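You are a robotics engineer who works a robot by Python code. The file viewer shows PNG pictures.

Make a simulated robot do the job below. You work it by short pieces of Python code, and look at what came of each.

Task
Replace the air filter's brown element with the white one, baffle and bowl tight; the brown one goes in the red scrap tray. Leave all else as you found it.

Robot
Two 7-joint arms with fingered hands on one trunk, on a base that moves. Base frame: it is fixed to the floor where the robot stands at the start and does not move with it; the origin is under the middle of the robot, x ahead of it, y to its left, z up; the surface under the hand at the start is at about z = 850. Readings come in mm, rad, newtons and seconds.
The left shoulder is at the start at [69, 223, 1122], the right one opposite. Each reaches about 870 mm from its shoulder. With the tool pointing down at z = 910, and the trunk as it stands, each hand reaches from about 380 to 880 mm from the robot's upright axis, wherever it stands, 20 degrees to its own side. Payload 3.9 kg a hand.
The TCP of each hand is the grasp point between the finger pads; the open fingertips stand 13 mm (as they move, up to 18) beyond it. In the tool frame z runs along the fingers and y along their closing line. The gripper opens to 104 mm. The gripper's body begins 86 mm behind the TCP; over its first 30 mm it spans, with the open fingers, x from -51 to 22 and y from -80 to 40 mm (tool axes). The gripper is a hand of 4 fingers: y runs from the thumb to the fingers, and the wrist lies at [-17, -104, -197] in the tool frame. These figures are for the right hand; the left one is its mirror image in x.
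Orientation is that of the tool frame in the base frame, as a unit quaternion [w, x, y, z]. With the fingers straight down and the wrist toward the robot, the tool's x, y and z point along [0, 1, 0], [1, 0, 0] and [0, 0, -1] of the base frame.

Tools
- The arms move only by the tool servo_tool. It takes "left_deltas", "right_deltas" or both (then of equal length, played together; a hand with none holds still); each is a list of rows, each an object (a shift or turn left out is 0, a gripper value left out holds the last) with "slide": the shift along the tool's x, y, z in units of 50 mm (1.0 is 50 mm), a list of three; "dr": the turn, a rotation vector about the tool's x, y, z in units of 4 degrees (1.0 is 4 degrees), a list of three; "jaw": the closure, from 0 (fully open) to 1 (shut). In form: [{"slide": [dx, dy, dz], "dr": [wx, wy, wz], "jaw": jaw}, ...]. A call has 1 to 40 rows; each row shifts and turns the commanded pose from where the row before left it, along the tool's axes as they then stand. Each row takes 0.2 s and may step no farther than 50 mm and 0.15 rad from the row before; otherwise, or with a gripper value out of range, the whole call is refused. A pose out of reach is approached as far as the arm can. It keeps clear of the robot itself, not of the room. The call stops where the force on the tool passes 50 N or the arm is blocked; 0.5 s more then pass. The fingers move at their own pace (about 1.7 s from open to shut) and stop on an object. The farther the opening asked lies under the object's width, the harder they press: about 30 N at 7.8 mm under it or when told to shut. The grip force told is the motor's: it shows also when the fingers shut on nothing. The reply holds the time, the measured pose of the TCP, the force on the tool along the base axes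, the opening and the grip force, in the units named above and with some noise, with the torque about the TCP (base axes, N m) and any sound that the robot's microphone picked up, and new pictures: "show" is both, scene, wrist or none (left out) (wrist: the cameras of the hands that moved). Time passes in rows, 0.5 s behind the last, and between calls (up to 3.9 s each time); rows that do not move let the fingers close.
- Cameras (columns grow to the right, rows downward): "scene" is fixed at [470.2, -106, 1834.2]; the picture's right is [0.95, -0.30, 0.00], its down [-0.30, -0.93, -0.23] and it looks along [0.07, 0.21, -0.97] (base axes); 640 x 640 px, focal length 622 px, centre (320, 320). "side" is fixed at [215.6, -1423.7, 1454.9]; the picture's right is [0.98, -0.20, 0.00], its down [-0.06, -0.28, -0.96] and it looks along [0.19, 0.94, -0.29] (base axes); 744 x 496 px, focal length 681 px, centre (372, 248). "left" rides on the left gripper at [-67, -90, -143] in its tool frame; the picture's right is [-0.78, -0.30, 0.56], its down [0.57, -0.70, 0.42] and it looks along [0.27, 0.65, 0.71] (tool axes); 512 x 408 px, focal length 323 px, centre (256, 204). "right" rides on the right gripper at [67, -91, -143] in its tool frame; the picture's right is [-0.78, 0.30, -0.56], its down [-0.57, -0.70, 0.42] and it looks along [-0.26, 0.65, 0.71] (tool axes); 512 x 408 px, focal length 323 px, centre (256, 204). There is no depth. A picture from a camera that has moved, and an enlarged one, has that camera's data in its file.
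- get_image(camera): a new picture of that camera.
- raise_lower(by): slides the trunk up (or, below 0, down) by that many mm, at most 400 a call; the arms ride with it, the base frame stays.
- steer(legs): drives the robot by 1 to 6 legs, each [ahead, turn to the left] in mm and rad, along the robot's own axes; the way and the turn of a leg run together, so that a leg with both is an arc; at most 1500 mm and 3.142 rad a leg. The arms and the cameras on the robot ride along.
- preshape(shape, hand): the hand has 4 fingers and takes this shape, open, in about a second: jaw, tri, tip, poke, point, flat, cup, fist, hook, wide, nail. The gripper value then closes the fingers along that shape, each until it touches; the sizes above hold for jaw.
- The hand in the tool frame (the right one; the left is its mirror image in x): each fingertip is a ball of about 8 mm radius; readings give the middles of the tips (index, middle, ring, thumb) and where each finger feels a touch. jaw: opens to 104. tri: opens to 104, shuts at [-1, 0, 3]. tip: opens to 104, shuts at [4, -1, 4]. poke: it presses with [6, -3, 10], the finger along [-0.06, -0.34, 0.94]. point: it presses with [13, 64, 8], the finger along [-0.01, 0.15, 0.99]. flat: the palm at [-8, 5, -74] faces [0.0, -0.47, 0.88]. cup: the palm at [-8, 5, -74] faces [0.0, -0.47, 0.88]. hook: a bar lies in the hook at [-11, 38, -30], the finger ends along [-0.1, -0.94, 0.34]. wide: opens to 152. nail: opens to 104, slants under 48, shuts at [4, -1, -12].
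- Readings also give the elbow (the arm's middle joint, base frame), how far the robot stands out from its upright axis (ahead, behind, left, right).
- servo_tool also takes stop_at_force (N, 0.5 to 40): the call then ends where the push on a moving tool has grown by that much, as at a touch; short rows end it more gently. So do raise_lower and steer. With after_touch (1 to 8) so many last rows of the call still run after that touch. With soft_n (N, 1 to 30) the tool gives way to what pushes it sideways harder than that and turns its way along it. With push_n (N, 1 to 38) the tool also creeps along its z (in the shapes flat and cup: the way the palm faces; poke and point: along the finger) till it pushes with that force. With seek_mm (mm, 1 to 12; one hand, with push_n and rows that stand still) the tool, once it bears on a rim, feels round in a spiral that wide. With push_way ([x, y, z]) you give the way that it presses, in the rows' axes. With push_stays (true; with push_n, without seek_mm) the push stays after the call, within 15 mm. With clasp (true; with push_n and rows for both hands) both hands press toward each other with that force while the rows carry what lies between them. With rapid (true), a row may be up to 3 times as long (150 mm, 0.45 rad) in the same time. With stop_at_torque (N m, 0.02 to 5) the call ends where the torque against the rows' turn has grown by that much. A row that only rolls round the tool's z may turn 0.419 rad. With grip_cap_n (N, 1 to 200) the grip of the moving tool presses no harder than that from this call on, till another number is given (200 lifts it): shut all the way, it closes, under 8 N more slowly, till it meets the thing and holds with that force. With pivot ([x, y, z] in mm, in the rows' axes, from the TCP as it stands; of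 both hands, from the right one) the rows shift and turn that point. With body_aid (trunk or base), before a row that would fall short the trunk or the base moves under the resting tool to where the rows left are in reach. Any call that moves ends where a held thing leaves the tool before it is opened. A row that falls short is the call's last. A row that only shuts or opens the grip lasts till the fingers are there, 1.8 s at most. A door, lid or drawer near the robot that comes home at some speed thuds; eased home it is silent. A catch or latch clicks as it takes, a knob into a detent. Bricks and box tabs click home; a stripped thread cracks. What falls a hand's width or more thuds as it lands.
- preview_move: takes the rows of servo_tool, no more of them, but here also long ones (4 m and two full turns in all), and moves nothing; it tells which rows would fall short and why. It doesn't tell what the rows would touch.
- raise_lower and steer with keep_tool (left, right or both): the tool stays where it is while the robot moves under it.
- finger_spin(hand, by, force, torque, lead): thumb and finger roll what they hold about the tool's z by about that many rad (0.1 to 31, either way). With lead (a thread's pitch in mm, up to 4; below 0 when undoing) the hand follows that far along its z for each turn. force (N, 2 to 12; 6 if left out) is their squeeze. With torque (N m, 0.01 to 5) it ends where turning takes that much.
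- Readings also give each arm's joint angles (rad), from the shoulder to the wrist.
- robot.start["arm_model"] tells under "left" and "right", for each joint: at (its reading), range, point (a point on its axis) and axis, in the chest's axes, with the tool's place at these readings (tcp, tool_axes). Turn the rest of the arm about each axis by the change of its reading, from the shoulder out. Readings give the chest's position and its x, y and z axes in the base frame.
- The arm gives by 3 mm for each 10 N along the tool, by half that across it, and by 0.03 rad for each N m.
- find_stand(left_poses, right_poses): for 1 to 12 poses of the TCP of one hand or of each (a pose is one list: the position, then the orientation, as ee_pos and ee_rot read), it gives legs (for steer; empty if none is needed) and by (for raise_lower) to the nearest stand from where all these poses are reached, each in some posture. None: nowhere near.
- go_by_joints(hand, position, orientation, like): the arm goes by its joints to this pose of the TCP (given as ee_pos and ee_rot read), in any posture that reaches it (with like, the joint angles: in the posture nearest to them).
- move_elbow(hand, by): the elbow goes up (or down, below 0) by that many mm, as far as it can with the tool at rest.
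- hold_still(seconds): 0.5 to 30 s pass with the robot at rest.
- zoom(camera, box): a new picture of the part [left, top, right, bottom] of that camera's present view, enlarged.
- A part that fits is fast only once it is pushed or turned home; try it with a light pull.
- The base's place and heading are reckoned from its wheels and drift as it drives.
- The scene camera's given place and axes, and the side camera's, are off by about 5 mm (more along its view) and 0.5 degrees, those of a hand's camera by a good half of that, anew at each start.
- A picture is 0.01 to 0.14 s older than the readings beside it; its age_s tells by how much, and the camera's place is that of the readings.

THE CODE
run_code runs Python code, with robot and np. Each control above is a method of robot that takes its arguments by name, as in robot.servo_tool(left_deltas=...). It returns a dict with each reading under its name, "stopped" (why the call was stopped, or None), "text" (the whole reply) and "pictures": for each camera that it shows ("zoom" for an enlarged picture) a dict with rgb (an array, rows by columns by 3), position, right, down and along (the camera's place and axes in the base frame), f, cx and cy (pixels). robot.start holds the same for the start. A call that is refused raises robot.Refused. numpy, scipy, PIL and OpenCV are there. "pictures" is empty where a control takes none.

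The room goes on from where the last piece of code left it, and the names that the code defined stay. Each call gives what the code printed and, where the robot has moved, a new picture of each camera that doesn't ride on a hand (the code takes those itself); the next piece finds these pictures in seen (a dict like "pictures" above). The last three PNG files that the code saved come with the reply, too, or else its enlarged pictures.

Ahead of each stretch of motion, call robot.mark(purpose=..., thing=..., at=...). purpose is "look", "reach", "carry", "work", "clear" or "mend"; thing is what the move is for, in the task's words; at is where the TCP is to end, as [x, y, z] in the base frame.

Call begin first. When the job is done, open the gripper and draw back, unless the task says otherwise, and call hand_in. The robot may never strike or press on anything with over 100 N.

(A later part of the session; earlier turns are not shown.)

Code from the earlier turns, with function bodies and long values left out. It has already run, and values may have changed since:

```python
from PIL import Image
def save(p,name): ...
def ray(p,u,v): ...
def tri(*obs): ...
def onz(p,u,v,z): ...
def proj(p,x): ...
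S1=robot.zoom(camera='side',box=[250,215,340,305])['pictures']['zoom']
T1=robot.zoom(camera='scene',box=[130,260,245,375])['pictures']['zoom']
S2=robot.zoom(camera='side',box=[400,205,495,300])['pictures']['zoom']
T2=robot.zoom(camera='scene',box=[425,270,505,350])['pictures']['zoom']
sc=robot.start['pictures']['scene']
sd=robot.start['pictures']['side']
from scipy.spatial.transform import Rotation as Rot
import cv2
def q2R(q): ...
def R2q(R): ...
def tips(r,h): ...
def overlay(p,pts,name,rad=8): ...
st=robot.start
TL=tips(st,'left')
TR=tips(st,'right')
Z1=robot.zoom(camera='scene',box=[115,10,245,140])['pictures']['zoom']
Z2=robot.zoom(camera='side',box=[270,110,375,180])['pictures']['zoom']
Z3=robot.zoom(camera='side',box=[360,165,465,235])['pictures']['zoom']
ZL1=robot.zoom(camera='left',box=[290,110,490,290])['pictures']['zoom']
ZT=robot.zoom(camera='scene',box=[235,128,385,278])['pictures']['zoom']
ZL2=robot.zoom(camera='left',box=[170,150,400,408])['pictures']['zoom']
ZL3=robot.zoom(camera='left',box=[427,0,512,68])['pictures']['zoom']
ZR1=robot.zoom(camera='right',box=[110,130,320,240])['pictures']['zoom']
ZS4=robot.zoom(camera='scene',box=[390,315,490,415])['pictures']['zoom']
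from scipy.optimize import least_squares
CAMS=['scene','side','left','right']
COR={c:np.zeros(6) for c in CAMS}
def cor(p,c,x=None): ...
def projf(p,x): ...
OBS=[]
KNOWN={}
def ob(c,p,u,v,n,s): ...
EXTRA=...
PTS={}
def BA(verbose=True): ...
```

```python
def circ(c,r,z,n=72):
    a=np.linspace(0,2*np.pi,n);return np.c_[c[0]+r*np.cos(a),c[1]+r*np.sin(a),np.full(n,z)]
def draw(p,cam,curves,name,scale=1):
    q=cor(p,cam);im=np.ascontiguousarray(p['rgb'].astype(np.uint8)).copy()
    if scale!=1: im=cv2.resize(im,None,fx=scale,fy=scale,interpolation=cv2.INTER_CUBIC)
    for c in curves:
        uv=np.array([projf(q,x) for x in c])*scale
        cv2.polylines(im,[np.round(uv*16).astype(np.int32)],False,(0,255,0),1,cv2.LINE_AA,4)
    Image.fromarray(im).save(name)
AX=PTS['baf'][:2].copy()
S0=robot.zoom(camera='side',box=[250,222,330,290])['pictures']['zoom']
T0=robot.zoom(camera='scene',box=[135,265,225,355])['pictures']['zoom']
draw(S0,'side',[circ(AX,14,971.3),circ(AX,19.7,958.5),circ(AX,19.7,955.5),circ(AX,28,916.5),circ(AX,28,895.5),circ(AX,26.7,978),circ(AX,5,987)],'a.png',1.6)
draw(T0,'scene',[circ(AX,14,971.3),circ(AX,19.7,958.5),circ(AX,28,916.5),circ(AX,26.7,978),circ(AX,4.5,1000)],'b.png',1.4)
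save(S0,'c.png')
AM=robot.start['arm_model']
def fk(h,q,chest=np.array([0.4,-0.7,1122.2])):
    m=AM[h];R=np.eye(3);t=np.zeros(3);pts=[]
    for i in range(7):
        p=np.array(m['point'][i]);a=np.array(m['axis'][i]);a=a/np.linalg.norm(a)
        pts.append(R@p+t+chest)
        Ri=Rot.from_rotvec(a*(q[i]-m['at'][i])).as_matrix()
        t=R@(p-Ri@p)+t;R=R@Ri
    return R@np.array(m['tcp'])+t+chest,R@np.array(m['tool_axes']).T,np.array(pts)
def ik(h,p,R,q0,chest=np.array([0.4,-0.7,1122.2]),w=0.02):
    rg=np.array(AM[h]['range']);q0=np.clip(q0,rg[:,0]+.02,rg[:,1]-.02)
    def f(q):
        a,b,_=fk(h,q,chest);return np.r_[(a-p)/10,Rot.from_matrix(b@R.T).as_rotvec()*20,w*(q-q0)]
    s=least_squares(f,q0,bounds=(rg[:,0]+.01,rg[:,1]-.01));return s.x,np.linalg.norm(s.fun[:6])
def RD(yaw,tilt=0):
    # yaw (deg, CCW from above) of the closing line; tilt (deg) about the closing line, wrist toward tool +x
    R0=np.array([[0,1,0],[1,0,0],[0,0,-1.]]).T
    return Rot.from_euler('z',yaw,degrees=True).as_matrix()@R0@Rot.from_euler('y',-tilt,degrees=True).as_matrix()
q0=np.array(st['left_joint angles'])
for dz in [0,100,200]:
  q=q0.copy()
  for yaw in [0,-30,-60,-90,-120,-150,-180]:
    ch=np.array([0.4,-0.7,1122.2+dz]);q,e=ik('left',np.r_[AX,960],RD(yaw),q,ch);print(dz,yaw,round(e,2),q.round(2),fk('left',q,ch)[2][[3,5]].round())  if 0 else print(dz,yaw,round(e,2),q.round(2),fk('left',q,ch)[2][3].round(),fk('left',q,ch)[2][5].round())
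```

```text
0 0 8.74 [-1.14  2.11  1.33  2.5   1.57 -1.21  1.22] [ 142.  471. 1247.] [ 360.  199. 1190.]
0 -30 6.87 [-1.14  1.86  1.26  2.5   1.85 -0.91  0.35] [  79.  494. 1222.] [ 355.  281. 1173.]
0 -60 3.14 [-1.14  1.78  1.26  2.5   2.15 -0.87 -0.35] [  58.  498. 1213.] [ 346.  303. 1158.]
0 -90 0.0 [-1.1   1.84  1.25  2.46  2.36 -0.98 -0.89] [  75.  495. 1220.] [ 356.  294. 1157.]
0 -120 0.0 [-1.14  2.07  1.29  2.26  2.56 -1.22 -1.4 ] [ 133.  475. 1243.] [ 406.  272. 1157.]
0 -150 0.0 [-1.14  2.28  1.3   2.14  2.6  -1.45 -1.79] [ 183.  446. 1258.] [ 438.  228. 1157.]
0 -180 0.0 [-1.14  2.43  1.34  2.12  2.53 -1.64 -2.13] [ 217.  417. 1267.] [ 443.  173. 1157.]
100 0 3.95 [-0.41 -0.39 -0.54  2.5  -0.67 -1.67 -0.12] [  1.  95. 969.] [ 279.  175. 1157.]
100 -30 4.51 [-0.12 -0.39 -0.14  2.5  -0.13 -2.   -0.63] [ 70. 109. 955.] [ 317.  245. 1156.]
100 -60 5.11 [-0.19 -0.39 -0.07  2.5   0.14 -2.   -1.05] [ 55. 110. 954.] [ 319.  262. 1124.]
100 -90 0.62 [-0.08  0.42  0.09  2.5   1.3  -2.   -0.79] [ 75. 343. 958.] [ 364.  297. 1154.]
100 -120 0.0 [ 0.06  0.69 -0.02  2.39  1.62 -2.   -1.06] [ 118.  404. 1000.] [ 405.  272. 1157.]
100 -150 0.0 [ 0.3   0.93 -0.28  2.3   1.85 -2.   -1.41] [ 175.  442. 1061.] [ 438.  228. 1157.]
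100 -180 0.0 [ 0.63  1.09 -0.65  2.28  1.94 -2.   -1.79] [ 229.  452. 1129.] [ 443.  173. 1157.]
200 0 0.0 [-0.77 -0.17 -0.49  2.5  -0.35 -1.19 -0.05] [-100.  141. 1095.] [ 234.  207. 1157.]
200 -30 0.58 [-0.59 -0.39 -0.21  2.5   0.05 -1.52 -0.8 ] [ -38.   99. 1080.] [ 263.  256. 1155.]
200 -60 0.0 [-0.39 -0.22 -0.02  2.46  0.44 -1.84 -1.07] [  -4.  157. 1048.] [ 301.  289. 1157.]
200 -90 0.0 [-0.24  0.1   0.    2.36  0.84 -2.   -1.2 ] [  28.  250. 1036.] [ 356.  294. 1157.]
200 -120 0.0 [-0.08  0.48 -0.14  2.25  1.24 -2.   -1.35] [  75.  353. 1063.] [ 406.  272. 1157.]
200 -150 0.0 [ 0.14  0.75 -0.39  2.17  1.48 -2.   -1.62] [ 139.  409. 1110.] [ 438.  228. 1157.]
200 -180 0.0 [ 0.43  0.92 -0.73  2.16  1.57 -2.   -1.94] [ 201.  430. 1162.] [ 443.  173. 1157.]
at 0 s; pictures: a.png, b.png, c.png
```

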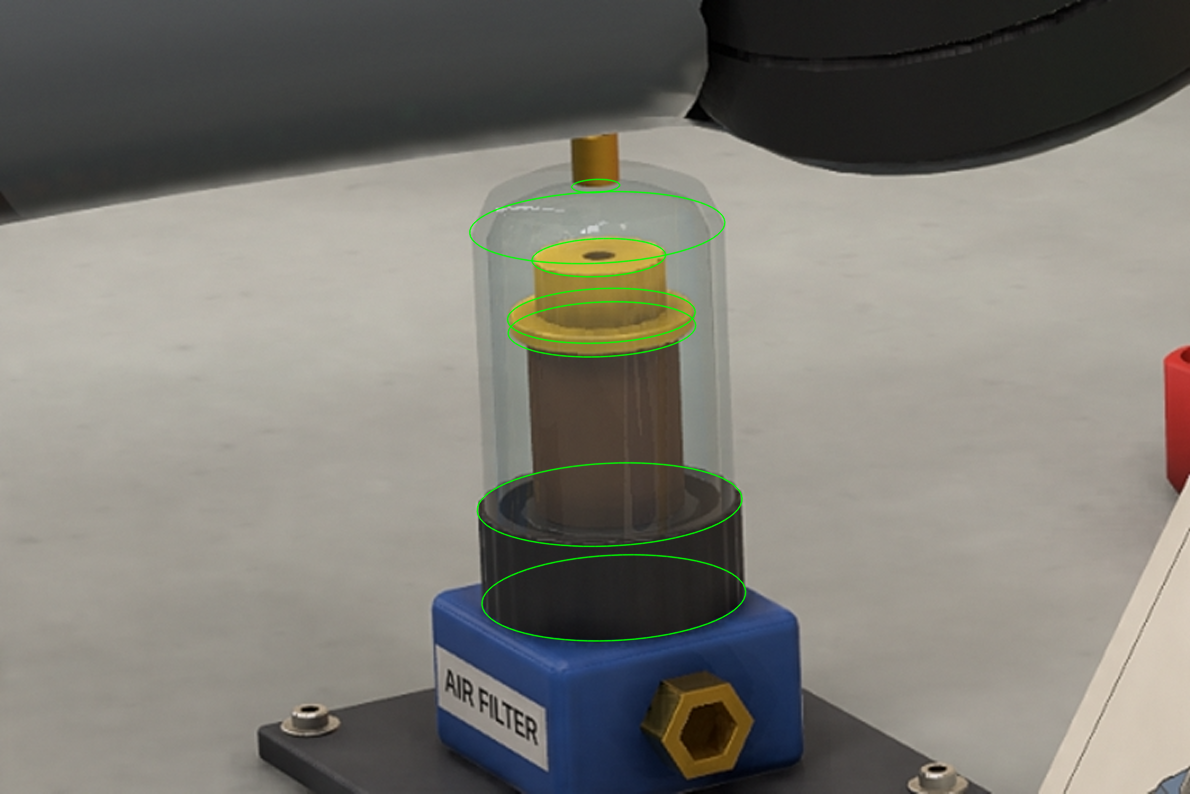

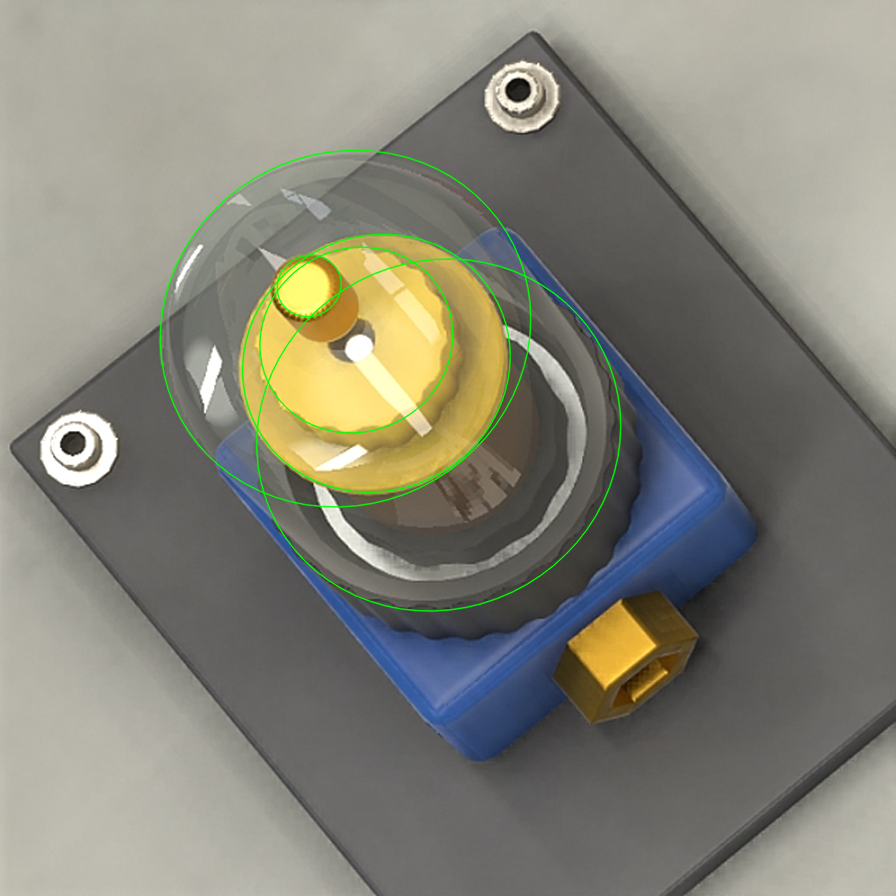

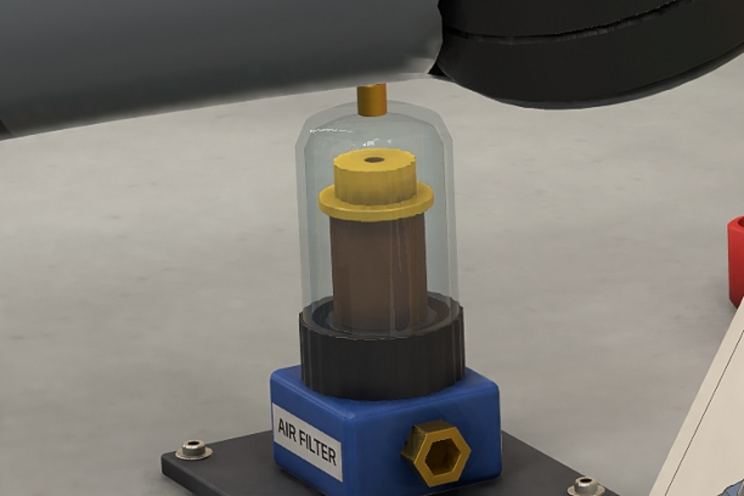

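```python
rng=np.random.default_rng(0)
def margin(h,q):
    rg=np.array(AM[h]['range']);return np.minimum(q-rg[:,0],rg[:,1]-q)
def ikm(h,p,R,q0,dz=0):
    ch=np.array([0.4,-0.7,1122.2+dz]);rg=np.array(AM[h]['range']);q0=np.clip(q0,rg[:,0]+.02,rg[:,1]-.02)
    def f(q):
        a,b,_=fk(h,q,ch);return np.r_[(a-p)/2,Rot.from_matrix(b@R.T).as_rotvec()*100,0.02*(q-q0),0.5*np.maximum(0,0.6-margin(h,q))]
    s=least_squares(f,q0,bounds=(rg[:,0]+.01,rg[:,1]-.01));P=fk(h,s.x,ch)[2]
    return s.x,np.linalg.norm(s.fun[:6]),P[3],P[5]
qr=np.array(st['right_joint angles'])
for dz in [0,100,200]:
  for z in [960,1060]:
    q=qr.copy()
    for yaw in [0,30,60,90,120,150]:
        q,e,el,wr=ikm('right',np.r_[AX,z],RD(yaw),q,dz);print(dz,z,yaw,round(e,2),q.round(2),margin('right',q).min().round(2),el.round(),wr.round())
```

```text
0 960 0 0.0 [ 2.17  0.26 -1.51  1.73 -1.68  1.41 -1.19] 0.6 [ 324. -126. 1297.] [ 234.  173. 1157.]
0 960 30 0.0 [ 2.09  0.43 -1.51  1.89 -1.79  1.11 -1.62] 0.63 [ 340. -180. 1293.] [ 257.  123. 1157.]
0 960 60 0.0 [ 1.92  0.56 -1.49  1.9  -1.71  0.83 -2.28] 0.61 [ 358. -230. 1259.] [ 301.   91. 1157.]
0 960 90 9.23 [ 1.64  0.56 -1.33  1.84 -1.57  0.85 -2.99] 0.01 [ 376. -254. 1184.] [ 333.   85. 1155.]
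0 960 120 49.04 [ 2.18  0.57 -1.8   2.01 -1.57  0.23 -2.99] 0.01 [ 326. -216. 1318.] [ 291.   61. 1120.]
0 960 150 0.0 [ 2.6   0.05 -2.18  1.37 -2.58 -1.17 -1.98] 0.28 [ 237.  -54. 1346.] [ 438.  152. 1157.]
0 1060 0 0.0 [ 2.37  0.4  -1.49  1.68 -1.43  1.41 -1.36] 0.59 [ 285. -150. 1357.] [ 234.  173. 1257.]
0 1060 30 0.0 [ 2.23  0.56 -1.43  1.83 -1.53  1.16 -1.81] 0.69 [ 311. -205. 1338.] [ 257.  123. 1257.]
0 1060 60 0.0 [ 1.9   0.62 -1.23  1.84 -1.55  1.07 -2.45] 0.56 [ 355. -247. 1262.] [ 301.   91. 1257.]
0 1060 90 11.36 [ 1.57  0.49 -0.98  1.78 -1.57  1.2  -2.99] 0.01 [ 379. -243. 1167.] [ 331.   84. 1255.]
0 1060 120 56.99 [ 1.73  0.57 -1.13  1.93 -1.57  1.   -2.99] 0.01 [ 370. -249. 1216.] [ 280.   80. 1239.]
0 1060 150 0.0 [ 2.71  0.17 -2.15  1.32 -2.6  -1.35 -1.85] 0.26 [ 212.  -78. 1380.] [ 438.  152. 1257.]
100 960 0 0.0 [ 1.94  0.11 -1.59  1.7  -1.93  1.42 -1.07] 0.51 [ 349. -105. 1320.] [ 234.  173. 1157.]
100 960 30 0.0 [ 1.94  0.28 -1.63  1.86 -2.05  1.08 -1.45] 0.65 [ 359. -150. 1337.] [ 257.  123. 1157.]
100 960 60 0.0 [ 1.92  0.41 -1.71  1.87 -1.96  0.66 -2.03] 0.64 [ 364. -191. 1341.] [ 301.   91. 1157.]
100 960 90 0.0 [ 2.49  0.15 -2.11  1.78 -2.33 -0.2  -1.54] 0.45 [ 266.  -83. 1442.] [ 356.   86. 1157.]
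100 960 120 0.0 [ 2.46  0.05 -2.18  1.57 -2.45 -0.64 -1.83] 0.38 [ 269.  -62. 1423.] [ 406.  108. 1157.]
100 960 150 0.0 [ 2.43 -0.1  -2.23  1.33 -2.57 -1.03 -2.08] 0.29 [ 264.  -30. 1392.] [ 438.  152. 1157.]
100 1060 0 0.0 [ 2.17  0.26 -1.51  1.73 -1.68  1.41 -1.19] 0.6 [ 324. -126. 1397.] [ 234.  173. 1257.]
100 1060 30 0.0 [ 2.09  0.43 -1.51  1.89 -1.79  1.11 -1.62] 0.63 [ 340. -180. 1393.] [ 257.  123. 1257.]
100 1060 60 0.0 [ 1.92  0.56 -1.49  1.9  -1.71  0.83 -2.28] 0.61 [ 358. -230. 1359.] [ 301.   91. 1257.]
100 1060 90 9.23 [ 1.64  0.56 -1.33  1.84 -1.57  0.85 -2.99] 0.01 [ 376. -254. 1284.] [ 333.   85. 1255.]
100 1060 120 49.04 [ 2.18  0.57 -1.8   2.01 -1.57  0.23 -2.99] 0.01 [ 326. -216. 1418.] [ 291.   61. 1220.]
100 1060 150 0.0 [ 2.6   0.05 -2.18  1.37 -2.58 -1.17 -1.98] 0.28 [ 237.  -54. 1446.] [ 438.  152. 1257.]
200 960 0 0.0 [ 1.61 -0.01 -1.65  1.59 -2.24  1.47 -1.07] 0.4 [ 357. -105. 1316.] [ 234.  173. 1157.]
200 960 30 0.0 [ 1.72  0.13 -1.75  1.75 -2.3   1.08 -1.37] 0.53 [ 368. -132. 1357.] [ 257.  123. 1157.]
200 960 60 0.0 [ 1.84  0.22 -1.87  1.76 -2.26  0.58 -1.75] 0.6 [ 368. -146. 1396.] [ 301.   91. 1157.]
200 960 90 0.0 [ 2.16  0.04 -2.13  1.64 -2.3  -0.06 -1.79] 0.44 [ 324.  -81. 1456.] [ 356.   86. 1157.]
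200 960 120 0.0 [ 2.21 -0.09 -2.23  1.44 -2.46 -0.53 -1.94] 0.31 [ 305.  -46. 1447.] [ 406.  108. 1157.]
200 960 150 0.0 [ 2.19 -0.25 -2.3   1.19 -2.62 -0.93 -2.13] 0.15 [ 289.  -16. 1419.] [ 438.  152. 1157.]
200 1060 0 0.0 [ 1.94  0.11 -1.59  1.7  -1.93  1.42 -1.07] 0.51 [ 349. -105. 1420.] [ 234.  173. 1257.]
200 1060 30 0.0 [ 1.94  0.28 -1.63  1.86 -2.05  1.08 -1.45] 0.65 [ 359. -150. 1437.] [ 257.  123. 1257.]
200 1060 60 0.0 [ 1.92  0.41 -1.71  1.87 -1.96  0.66 -2.03] 0.64 [ 364. -191. 1441.] [ 301.   91. 1257.]
200 1060 90 0.0 [ 2.49  0.15 -2.11  1.78 -2.33 -0.2  -1.54] 0.45 [ 266.  -83. 1542.] [ 356.   86. 1257.]
200 1060 120 0.0 [ 2.46  0.05 -2.18  1.57 -2.45 -0.64 -1.83] 0.38 [ 269.  -62. 1523.] [ 406.  108. 1257.]
200 1060 150 0.0 [ 2.43 -0.1  -2.23  1.33 -2.57 -1.03 -2.08] 0.29 [ 264.  -30. 1492.] [ 438.  152. 1257.]
at 0 s; pictures: none, as the robot has not moved
```

```python
B4=np.array([PTS[k] for k in ['bBL','bTL','bTR','bBR']])
BP=np.array([B4[0]+(B4[1]-B4[0])*a+(B4[3]-B4[0])*b for a in np.linspace(0,1,25) for b in np.linspace(0,1,35)])
def segd(a,b,P=BP):
    t=np.clip((P-a)@(b-a)/((b-a)@(b-a)),0,1);return np.linalg.norm(P-a-t[:,None]*(b-a),axis=1).min()
WH=PTS['wt'][:2].copy()
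ql=np.array(st['left_joint angles'])
for tilt in [0,15,25,35]:
  print('tilt',tilt)
  for nm,p,yaws in [('filter',np.r_[AX,943],[-30,-60,-90,-120,-150]),('filter hi',np.r_[AX,1010],[-60,-90,-120]),('white',np.r_[WH,878],[0,-15,-30,-45,-60])]:
    q=ql.copy()
    for yaw in yaws:
        q,e,el,wr=ikm('left',p,RD(yaw,tilt),q,0);print(' ',nm,yaw,round(e,2),q.round(2),margin('left',q).min().round(2),el.round(),wr.round(),'board',round(segd(el,wr)))
```

```text
tilt 0
  filter -30 35.07 [-1.14  1.88  1.18  2.5   1.8  -0.85  0.34] 0.01 [  83.  494. 1221.] [ 357.  283. 1153.] board 238
  filter -60 16.28 [-1.14  1.8   1.19  2.5   2.11 -0.82 -0.37] 0.01 [  63.  498. 1213.] [ 347.  304. 1139.] board 255
  filter -90 0.0 [-0.59  1.81  0.71  2.49  2.3  -0.98 -0.86] 0.02 [  78.  501. 1200.] [ 356.  294. 1140.] board 243
  filter -120 0.0 [-0.75  2.15  0.85  2.27  2.65 -1.13 -1.49] 0.21 [ 140.  462. 1266.] [ 406.  272. 1140.] board 193
  filter -150 0.0 [-0.9   2.36  1.01  2.14  2.69 -1.36 -1.9 ] 0.18 [ 189.  427. 1284.] [ 438.  228. 1140.] board 142
  filter hi -60 12.08 [-1.14  1.74  1.46  2.5   2.23 -0.99 -0.29] 0.01 [  46.  498. 1214.] [ 335.  298. 1212.] board 282
  filter hi -90 0.0 [-0.57  1.78  0.93  2.44  2.44 -1.15 -0.78] 0.07 [  73.  502. 1200.] [ 356.  294. 1207.] board 263
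  filter hi -120 0.0 [-0.67  2.08  0.97  2.23  2.72 -1.31 -1.38] 0.15 [ 123.  470. 1261.] [ 406.  272. 1207.] board 214
  white 0 0.0 [ 1.07  0.26 -0.64  1.01  0.42 -1.24  0.7 ] 0.66 [ 352.  225. 1011.] [ 664.   81. 1074.] board 20
  white -15 0.0 [ 1.06  0.3  -0.61  1.02  0.59 -1.17  0.39] 0.7 [ 353.  237. 1013.] [ 672.  107. 1075.] board 38
  white -30 0.0 [ 1.09  0.31 -0.57  0.97  0.79 -1.13  0.04] 0.71 [ 357.  240. 1023.] [ 687.  131. 1075.] board 53
  white -45 0.0 [ 1.17  0.3  -0.52  0.81  1.   -1.15 -0.35] 0.7 [ 365.  230. 1044.] [ 707.  150. 1075.] board 59
  white -60 0.82 [ 1.43  0.27 -0.85  0.36  1.59 -1.11 -0.83] 0.33 [ 379.  193. 1111.] [ 729.  163. 1074.] board 41
tilt 15
  filter -30 21.88 [-1.14  1.74  1.12  2.5   2.02 -0.76  0.16] 0.01 [  46.  501. 1204.] [ 342.  325. 1127.] board 270
  filter -60 0.02 [-0.89  1.75  0.94  2.5   2.21 -0.88 -0.32] 0.01 [  56.  503. 1195.] [ 345.  314. 1128.] board 261
  filter -90 0.0 [-0.73  2.11  0.78  2.25  2.66 -1.04 -0.99] 0.2 [ 132.  469. 1259.] [ 406.  294. 1128.] board 207
  filter -120 0.0 [-0.95  2.36  1.    2.08  2.73 -1.29 -1.4 ] 0.13 [ 191.  429. 1278.] [ 449.  247. 1128.] board 145
  filter -150 0.0 [-1.    2.54  1.09  2.03  2.67 -1.49 -1.72] 0.02 [ 229.  391. 1286.] [ 463.  184. 1128.] board 94
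  filter hi -60 0.0 [-0.59  1.66  0.91  2.48  2.3  -1.1  -0.2 ] 0.03 [  53.  508. 1170.] [ 345.  314. 1195.] board 279
  filter hi -90 0.0 [-0.64  2.02  0.9   2.22  2.69 -1.22 -0.85] 0.17 [ 113.  478. 1251.] [ 406.  294. 1195.] board 224
  filter hi -120 0.0 [-0.84  2.29  1.07  2.05  2.8  -1.45 -1.3 ] 0.06 [ 170.  438. 1284.] [ 449.  247. 1195.] board 166
  white 0 0.0 [ 0.97  0.29 -0.49  1.1   0.54 -1.15  0.67] 0.69 [341. 244. 991.] [ 664.  131. 1063.] board 54
  white -15 0.0 [ 1.03  0.3  -0.45  0.99  0.77 -1.13  0.31] 0.7 [ 350.  244. 1008.] [ 685.  156. 1063.] board 70
  white -30 0.0 [ 1.16  0.28 -0.41  0.75  1.   -1.15 -0.1 ] 0.68 [ 365.  228. 1042.] [ 712.  174. 1063.] board 72
  white -45 4.53 [ 1.4   0.29 -0.77  0.36  1.59 -1.11 -0.54] 0.33 [ 379.  202. 1105.] [ 729.  185. 1063.] board 58
  white -60 15.2 [ 1.4   0.29 -0.71  0.36  1.59 -1.2  -0.77] 0.33 [ 379.  204. 1106.] [ 729.  188. 1066.] board 60
tilt 25
  filter -30 12.52 [-1.14  1.67  1.08  2.5   2.15 -0.73  0.08] 0.01 [  28.  502. 1194.] [ 331.  343. 1109.] board 287
  filter -60 0.0 [-0.56  1.79  0.59  2.39  2.41 -0.95 -0.39] 0.13 [  77.  503. 1193.] [ 372.  329. 1114.] board 252
  filter -90 0.0 [-0.91  2.24  0.89  2.1   2.79 -1.15 -1.01] 0.07 [ 165.  451. 1267.] [ 437.  294. 1114.] board 187
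  filter -120 0.0 [-1.06  2.47  1.07  1.96  2.77 -1.41 -1.32] 0.09 [ 221.  409. 1274.] [ 476.  231. 1114.] board 114
  filter -150 5.85 [-1.14  2.56  1.24  2.01  2.6  -1.6  -1.55] 0.01 [ 242.  393. 1268.] [ 468.  168. 1122.] board 81
  filter hi -60 0.0 [-0.26  1.6   0.56  2.39  2.37 -1.21 -0.17] 0.12 [  74.  512. 1144.] [ 372.  329. 1181.] board 267
  filter hi -90 0.0 [ 0.48  1.47 -0.13  2.24  2.43 -1.55 -0.46] 0.28 [ 161.  501. 1116.] [ 437.  294. 1181.] board 201
  filter hi -120 0.0 [ 1.25  1.48 -0.96  2.14  2.58 -1.68 -0.9 ] 0.28 [ 222.  472. 1187.] [ 476.  231. 1181.] board 133
  white 0 0.0 [ 0.92  0.29 -0.4   1.13  0.64 -1.09  0.64] 0.69 [333. 252. 979.] [ 664.  162. 1049.] board 77
  white -15 0.0 [ 1.02  0.29 -0.35  0.94  0.9  -1.11  0.24] 0.69 [ 349.  245. 1007.] [ 693.  186. 1049.] board 89
  white -30 0.02 [ 1.35  0.32 -0.73  0.41  1.59 -1.06 -0.26] 0.38 [ 378.  217. 1094.] [ 727.  201. 1049.] board 75
  white -45 12.23 [ 1.37  0.3  -0.64  0.36  1.59 -1.16 -0.52] 0.33 [ 378.  212. 1100.] [ 728.  206. 1051.] board 74
  white -60 24.51 [ 1.37  0.3  -0.61  0.36  1.59 -1.26 -0.72] 0.33 [ 379.  211. 1102.] [ 729.  204. 1057.] board 72
tilt 35
  filter -30 2.99 [-1.14  1.61  1.04  2.5   2.27 -0.7   0.02] 0.01 [  14.  502. 1186.] [ 319.  356. 1092.] board 300
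  filter -60 0.0 [-0.67  2.    0.6   2.22  2.75 -0.97 -0.6 ] 0.11 [ 109.  485. 1236.] [ 396.  344. 1094.] board 247
  filter -90 0.0 [-1.11  2.33  1.03  1.95  2.85 -1.28 -0.98] 0.01 [ 193.  440. 1258.] [ 465.  294. 1094.] board 172
  filter -120 2.45 [-1.14  2.56  1.11  1.86  2.79 -1.52 -1.24] 0.01 [ 242.  395. 1264.] [ 496.  221. 1098.] board 93
  filter -150 17.15 [-1.14  2.56  1.24  2.02  2.59 -1.64 -1.45] 0.01 [ 242.  393. 1268.] [ 464.  165. 1121.] board 82
  filter hi -60 0.0 [-0.01  1.38  0.32  2.32  2.32 -1.4  -0.04] 0.19 [  98.  508. 1075.] [ 396.  344. 1161.] board 258
  filter hi -90 0.0 [ 0.6   1.41 -0.29  2.14  2.49 -1.63 -0.39] 0.37 [ 181.  494. 1110.] [ 465.  294. 1161.] board 180
  filter hi -120 0.0 [ 1.4   1.4  -1.17  2.04  2.64 -1.74 -0.85] 0.22 [ 246.  455. 1197.] [ 500.  217. 1161.] board 101
  white 0 0.0 [ 0.87  0.29 -0.31  1.14  0.75 -1.03  0.59] 0.69 [325. 256. 968.] [ 664.  190. 1029.] board 99
  white -15 0.0 [ 1.03  0.28 -0.24  0.86  1.03 -1.1   0.16] 0.68 [ 350.  244. 1009.] [ 700.  213. 1029.] board 105
  white -30 5.66 [ 1.32  0.31 -0.55  0.36  1.59 -1.11 -0.29] 0.33 [ 377.  220. 1090.] [ 725.  224. 1031.] board 89
  white -45 19.73 [ 1.33  0.31 -0.51  0.36  1.59 -1.21 -0.48] 0.32 [ 377.  220. 1093.] [ 726.  224. 1036.] board 88
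  white -60 33.46 [ 1.35  0.31 -0.51  0.36  1.59 -1.31 -0.65] 0.32 [ 378.  218. 1097.] [ 727.  219. 1045.] board 83
at 0 s; pictures: none, as the robot has not moved
```

```python
from scipy.interpolate import PchipInterpolator
from scipy.spatial.transform import Slerp
LAST=dict(st); LOG=[]
def pose(h,r=None):
    r=r or LAST;return np.array(r[h+'_ee_pos'],float),q2R(r[h+'_ee_rot'])
def yaw_of(R): return np.degrees(np.arctan2(R[1,1],R[0,1]))
def show(r,h):
    p,R=pose(h,r)
    print('t',r['time'],'stop',r['stopped'],h,p,'yaw %.1f'%yaw_of(R),'z',R[:,2].round(3),'F',r[h+'_wrist_force'],'M',r[h+'_moment'],'w',r[h+'_gripper_width'],'g',r[h+'_grasp_force'])
def do(fn,**k):
    r=getattr(robot,fn)(**k);LAST.update({a:b for a,b in r.items()});LOG.append((fn,r['text']));return r
def path(p0,R0,wps,v=32,w=0.11,n=None,blend=True):
    """smooth poses through the waypoints [(p,R)], eased at both ends"""
    P=np.array([p0]+[np.array(a,float) for a,b in wps]);Rs=Rot.from_matrix([R0]+[b for a,b in wps])
    d=np.array([max(np.linalg.norm(P[i+1]-P[i])/v,(Rs[i].inv()*Rs[i+1]).magnitude()/w,1e-3) for i in range(len(P)-1)])
    s=np.r_[0,np.cumsum(d)];f=PchipInterpolator(s,P);sl=Slerp(s,Rs)
    n=n or int(np.ceil(s[-1]))+2
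    vel=np.minimum(1,np.minimum(np.arange(n)+0.6,np.arange(n)[::-1]+0.6)/2.2);u=np.cumsum(vel)/vel.sum()*s[-1];u=np.minimum(u,s[-1])
    return [(f(x),sl(x).as_matrix()) for x in u]
def rows(p0,R0,poses,jaw=None):
    out=[];p,R=p0,R0
    for i,(a,b) in enumerate(poses):
        row={'slide':(R.T@(a-p)/50).tolist(),'dr':(Rot.from_matrix(R.T@b).as_rotvec()/np.radians(4)).tolist()}
        if jaw is not None:
            j=jaw[i] if hasattr(jaw,'__len__') else jaw
            if j is not None: row['jaw']=float(j)
        out.append(row);p,R=a,b
    return out
def plan(h,wps,jaw=None,**k):
    p0,R0=pose(h);return rows(p0,R0,path(p0,R0,wps,**k),jaw)
rw=plan('right',[([596,-22,1135],RD(0)),([565,0,1158],RD(2)),([470,80,1150],RD(10)),([352,178,1075],RD(19)),(np.r_[AX,1035],RD(20))])
print(len(rw));print(robot.preview_move(right_deltas=rw)['text'])
scc=cor(sc,'scene')
for (u,v) in [(0,225),(130,385),(300,600)]: print('edge',onz(scc,u,v,850))
for p,y in [([355,25,920],20),([355,25,920],45),([345,40,920],40),([350,0,1060],20)]:
    q,e,el,wr=ikm('right',np.array(p),RD(y),qr);print(p,y,round(e,2),q.round(2),margin('right',q).min().round(2),el.round(),wr.round())
```

```text
16
every row is in reach
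right fingertips at the last pose, as now bent (base frame): [[390.0, 221.0, 1032.0], [399.0, 200.0, 1031.0], [406.0, 177.0, 1035.0], [282.0, 169.0, 1034.0]]
edge [ 77.3 445.4 850. ]
edge [222.5 112.7 850. ]
edge [ 385.9 -274.5  850. ]
[355, 25, 920] 20 0.0 [ 2.38  0.77 -1.97  2.33 -1.88  0.82 -1.29] 0.19 [ 279. -259. 1367.] [ 263.  -27. 1117.]
[355, 25, 920] 45 0.0 [ 1.15  0.99 -1.01  2.35 -2.07  1.23 -2.32] 0.17 [ 313. -403. 1102.] [ 293.  -61. 1117.]
[345, 40, 920] 40 0.0 [ 2.34  0.84 -1.98  2.33 -1.93  0.61 -1.62] 0.18 [ 281. -282. 1359.] [ 276.  -40. 1117.]
[350, 0, 1060] 20 0.0 [ 1.77  1.15 -1.08  2.32 -1.63  1.42 -1.86] 0.19 [ 293. -392. 1258.] [ 258.  -52. 1257.]
at 0 s; pictures: scene, side
```

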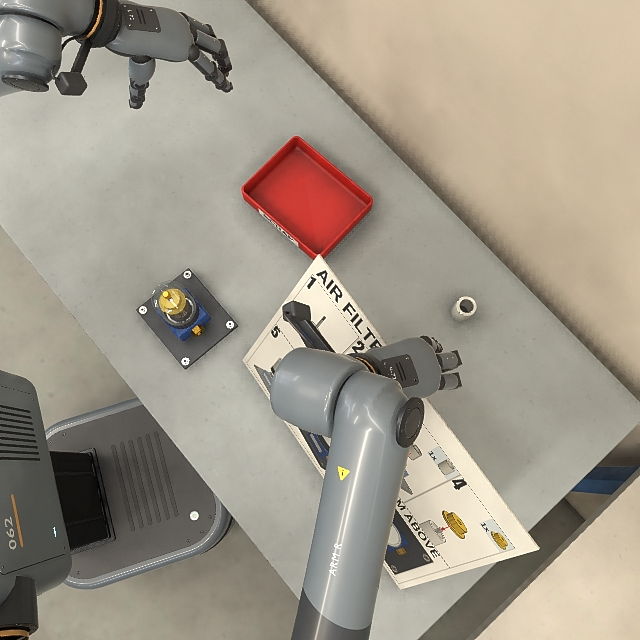

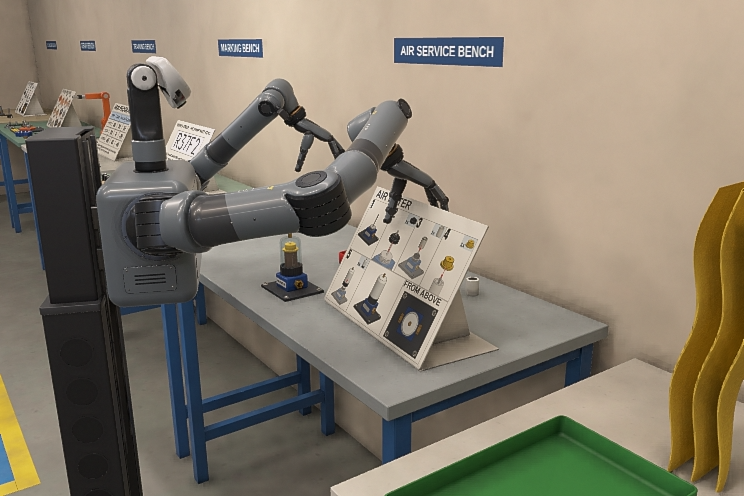

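```python
robot.mark(purpose='reach',thing='bowl',at=[float(AX[0]),float(AX[1]),968])
r=do('servo_tool',right_deltas=rw);show(r,'right');print(r['right_joint angles'],r['right_elbow'],r['chest position'])
r=do('preshape',shape='tip',hand='right');print(r['text'])
H1=robot.get_image(camera='right')['pictures']['right'];rH1=dict(LAST)
draw(H1,'right',[circ(AX,14,971.3),circ(AX,19.7,958.5),circ(AX,28,916.5),circ(AX,26.7,978),circ(AX,4.5,1000)],'a.png',2)
```

```text
t 3.9 stop None right [ 338.8  190.  1036.4] yaw 19.8 z [-0.004  0.001 -1.   ] F [0.2, -0.1, 0.5] M [0.0, -0.01, 0.0] w 103.6 g 0.0
[1.801, 0.351, -1.082, 1.817, -1.936, 1.644, -1.677] [367.3, -180.7, 1221.3] [0.3, -0.6, 1122.1]
time: 4.8
left_ee_pos: [445.1, 413.4, 1115.6]
left_ee_rot: [0.0, 0.708, 0.706, 0.0]
left_wrist_force: [-1.1, -0.3, 0.5]
left_moment: [0.0, 0.0, -0.01]
left_gripper_width: 103.6
left_grasp_force: 0.1
left_shape: jaw
left_fingertips: [[-12.6, 59.3, 3.0], [11.5, 60.2, 3.8], [34.8, 60.1, -0.1], [-0.2, -59.9, 1.1]]
left_joint angles: [-0.033, 1.356, 0.709, 2.215, 1.456, -1.682, 0.494]
left_elbow: [86.7, 512.0, 1079.9]
right_ee_pos: [338.9, 190.0, 1036.8]
right_ee_rot: [-0.002, 0.575, 0.818, -0.001]
right_wrist_force: [-0.6, 0.1, -0.1]
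right_moment: [0.03, -0.04, 0.03]
right_gripper_width: 98.2
right_grasp_force: 0.1
right_shape: tip
right_fingertips: [[12.1, 58.1, 3.2], [-11.3, -3.1, -44.2], [-29.4, -6.6, -49.5], [0.4, -59.3, 0.7]]
right_joint angles: [1.801, 0.353, -1.082, 1.817, -1.936, 1.644, -1.677]
right_elbow: [367.3, -180.7, 1221.3]
trunk travel left (down, up): [-575.0, 365.0]
robot x, y, heading: [0.6, 0.1, -0.003]
stands out: [522.0, 235.0, 581.0, 284.0]
chest position: [0.3, -0.6, 1122.1]
chest axes: [[1.0, 0.0, -0.0001], [0.0, 1.0, -0.0002], [0.0001, 0.0002, 1.0]]
at 5 s; pictures: scene, side, a.png
```

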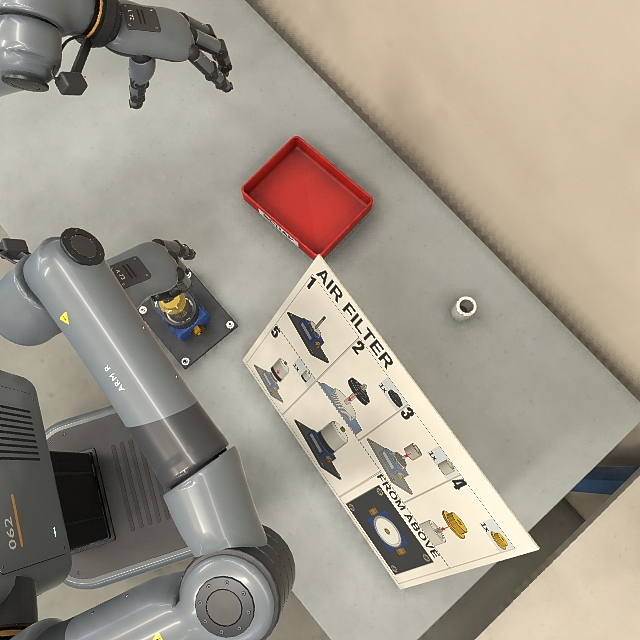

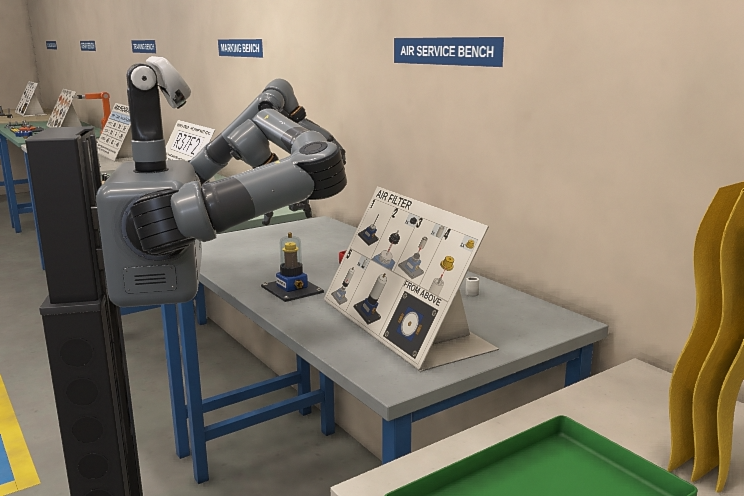

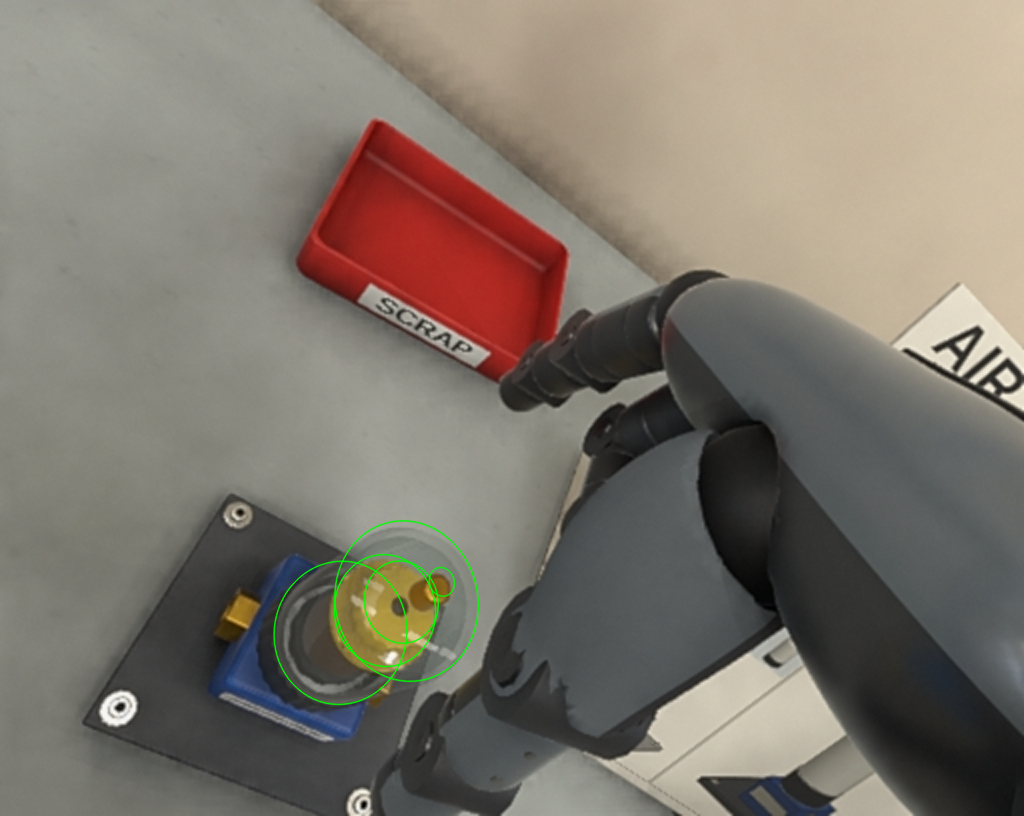

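```python
H1z=robot.zoom(camera='right',box=[30,235,250,408])['pictures']['zoom']
Image.fromarray(H1z['rgb'].astype(np.uint8)).resize((1024,816),Image.BICUBIC).save('a.png')
TR1=tips(LAST,'right')
Z5=robot.zoom(camera='side',box=[235,185,335,255])['pictures']['zoom'];overlay(cor(Z5,'side'),TR1,'b.png')
Z6=robot.zoom(camera='scene',box=[115,225,225,335])['pictures']['zoom'];overlay(cor(Z6,'scene'),TR1,'c.png')
```

```text
at 5 s; pictures: a.png, b.png, c.png
```

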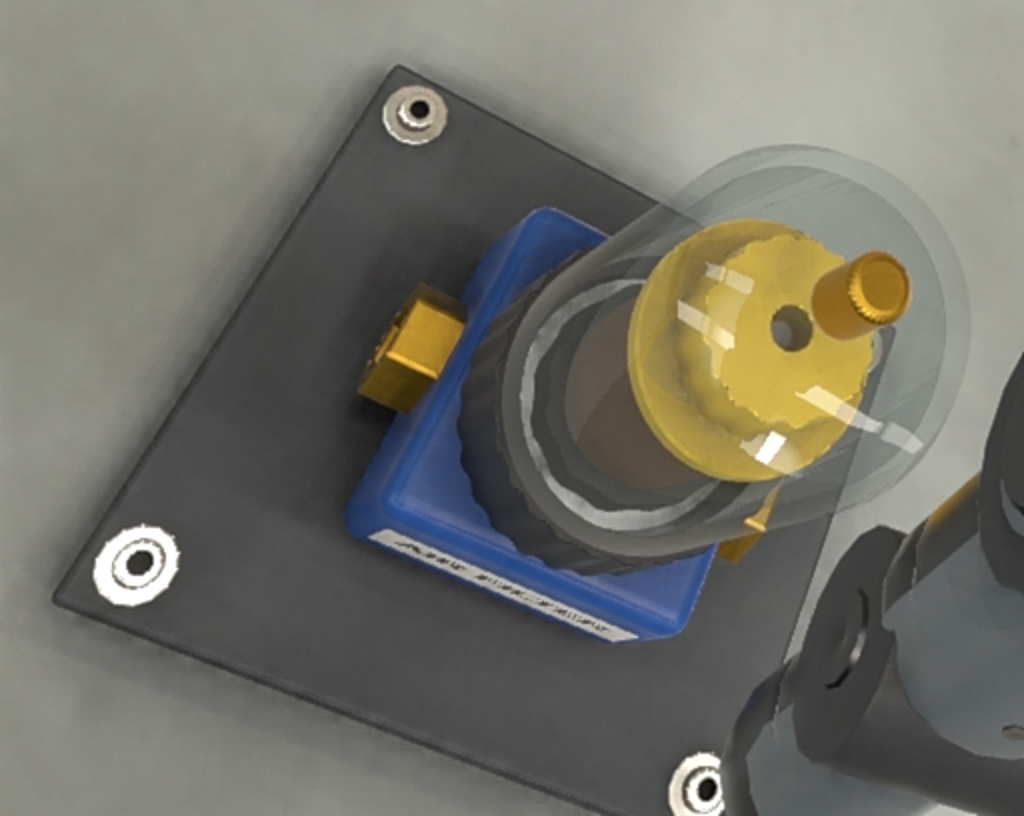

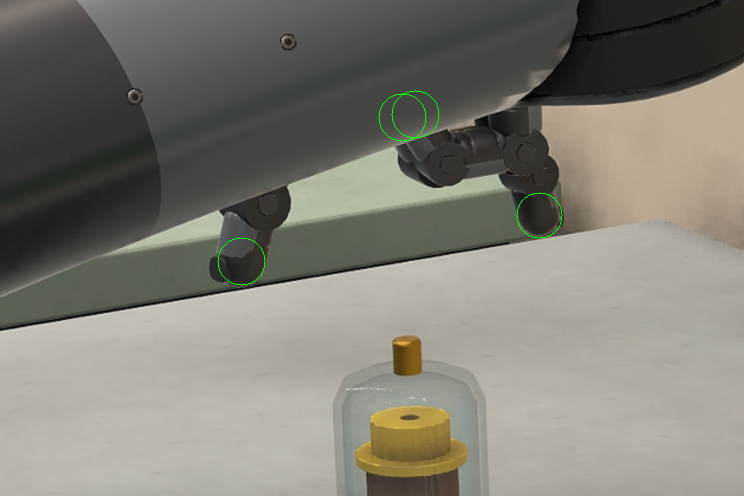

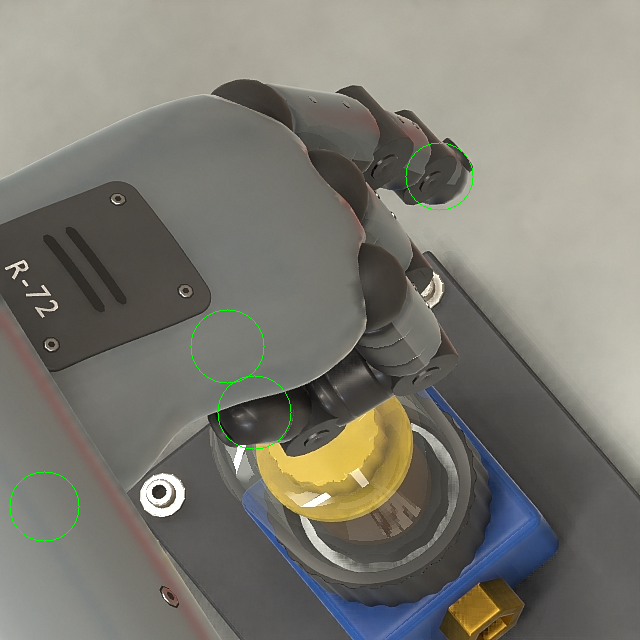

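```python
for n,(u,v) in dict(baf=(792,328),s3=(141,563),s1=(708,789),c3=(54,599),s4=(419,109),drain=(880,286)).items(): ob('right',H1z,u/2,v/2,n,1.2)
ob('scene',T1,317,79,'s4',2);ob('scene',T1,197,189,'drain',2);ob('side',Z5,407,340,'drain',2)
ob('right',H1,962/2,283/2,'bTL',1);ob('right',H1,370/2,284/2,'lab1',1);ob('right',H1,491/2,352/2,'lab2',1)
KNOWN['Ri1']=TR1[0];KNOWN['Rt1']=TR1[3]
ob('side',Z5,241,262,'Rt1',3);ob('side',Z5,541,214,'Ri1',3);ob('scene',Z6,440,174,'Ri1',4);ob('right',H1,519/2,392/2,'Ri1',1.5)
EXTRA+=[lambda P:(P['drain'][:2]-P['baf'][:2])/.3,lambda P:(P['s4'][2]-P['s1'][2])/.3]
BA()
```

```text
bBL [405.5  93.8 857.7] [1.2 1.8 1.7]
bBR [ 534.  -303.6  858.2] [1.6 1.8 1.8]
bTL [ 548.1  139.9 1115.6] [0.9 0.9 0.9]
bTR [ 676.  -259.3 1115.5] [1.3 1.5 1.1]
baf [338.1 189.2 971.3] [0.5 0.5 0.8]
c1 [314.4 107.8 858.7] [0.8 0.8 1. ]
c2 [413.7 150.1 858.7] [0.7 0.9 1. ]
c3 [262.5 227.  858.6] [0.7 0.7 1. ]
drain [338.  189.2 999.5] [0.5 0.5 0.7]
lab1 [503.  328.3 877.8] [1.2 1.1 2.2]
lab2 [547.5 249.9 878.9] [1.2 1.  2. ]
s1 [317.9 119.7 862.9] [0.7 0.7 0.9]
s2 [402.4 155.9 862.8] [0.6 0.7 0.9]
s3 [273.8 222.6 862.9] [0.7 0.7 0.9]
s4 [358.1 259.  862.9] [0.7 0.7 0.9]
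t1 [599.9 429.7 885. ] [1.4 1.5 2.2]
t2 [685.6 281.9 885. ] [1.5 1.3 2.2]
t4 [486.7 365.  885. ] [1.1 1.2 2.3]
wb [768.6  63.5 850.7] [1.1 0.9 1.7]
wt [768.5  63.4 890.3] [1.  0.9 1.5]
scene [ 0.6 -3.6 -7.2] [0.43 0.03 0.04]
side [ 2.8  2.1 -1.9] [-0.24  0.02  0.46]
left [-0.1 -0.4 -0.7] [ 0.21  0.14 -0.08]
right [ 1.9 -4.9  2.1] [-0.01  0.03 -0.07]
[('scene', 'baf', [-1.7, 0.1])]
at 5 s; pictures: none, as the robot has not moved
```

```python
AX=PTS['baf'][:2].copy()
def tcp_for(c,R,off): return np.array(c,float)-R@np.array(off,float)
Rb=RD(20);pb=tcp_for(np.r_[AX,972],Rb,[5,-0.5,0])
robot.mark(purpose='reach',thing='bowl',at=pb.tolist())
p0,R0=pose('right');ps=path(p0,R0,[(pb,Rb)],v=20)
r=do('servo_tool',right_deltas=rows(p0,R0,ps,jaw=0.3));show(r,'right');print(r['right_fingertips'])
def sidez(name,box=[250,205,330,290],pts=None):
    Z=robot.zoom(camera='side',box=box)['pictures']['zoom']
    if pts is None: save(Z,name)
    else: overlay(cor(Z,'side'),pts,name)
    return Z
def hand(h,name,box=None,s=2):
    Z=(robot.zoom(camera=h,box=box)['pictures']['zoom'] if box else robot.get_image(camera=h)['pictures'][h])
    Image.fromarray(Z['rgb'].astype(np.uint8)).resize((512*s,408*s),Image.BICUBIC).save(name);return Z
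sidez('a.png');hand('right','b.png');
```

```text
t 6.5 stop None right [341.4 184.2 969. ] yaw 20.4 z [ 0.003 -0.002 -1.   ] F [-0.2, 0.6, -0.1] M [-0.02, 0.0, -0.04] w 75.2 g 0.1
[[11.5, 42.8, 3.9], [-11.1, -3.5, -46.1], [-29.4, -6.8, -53.1], [0.3, -45.2, 3.7]]
at 6 s; pictures: scene, side, a.png, b.png
```

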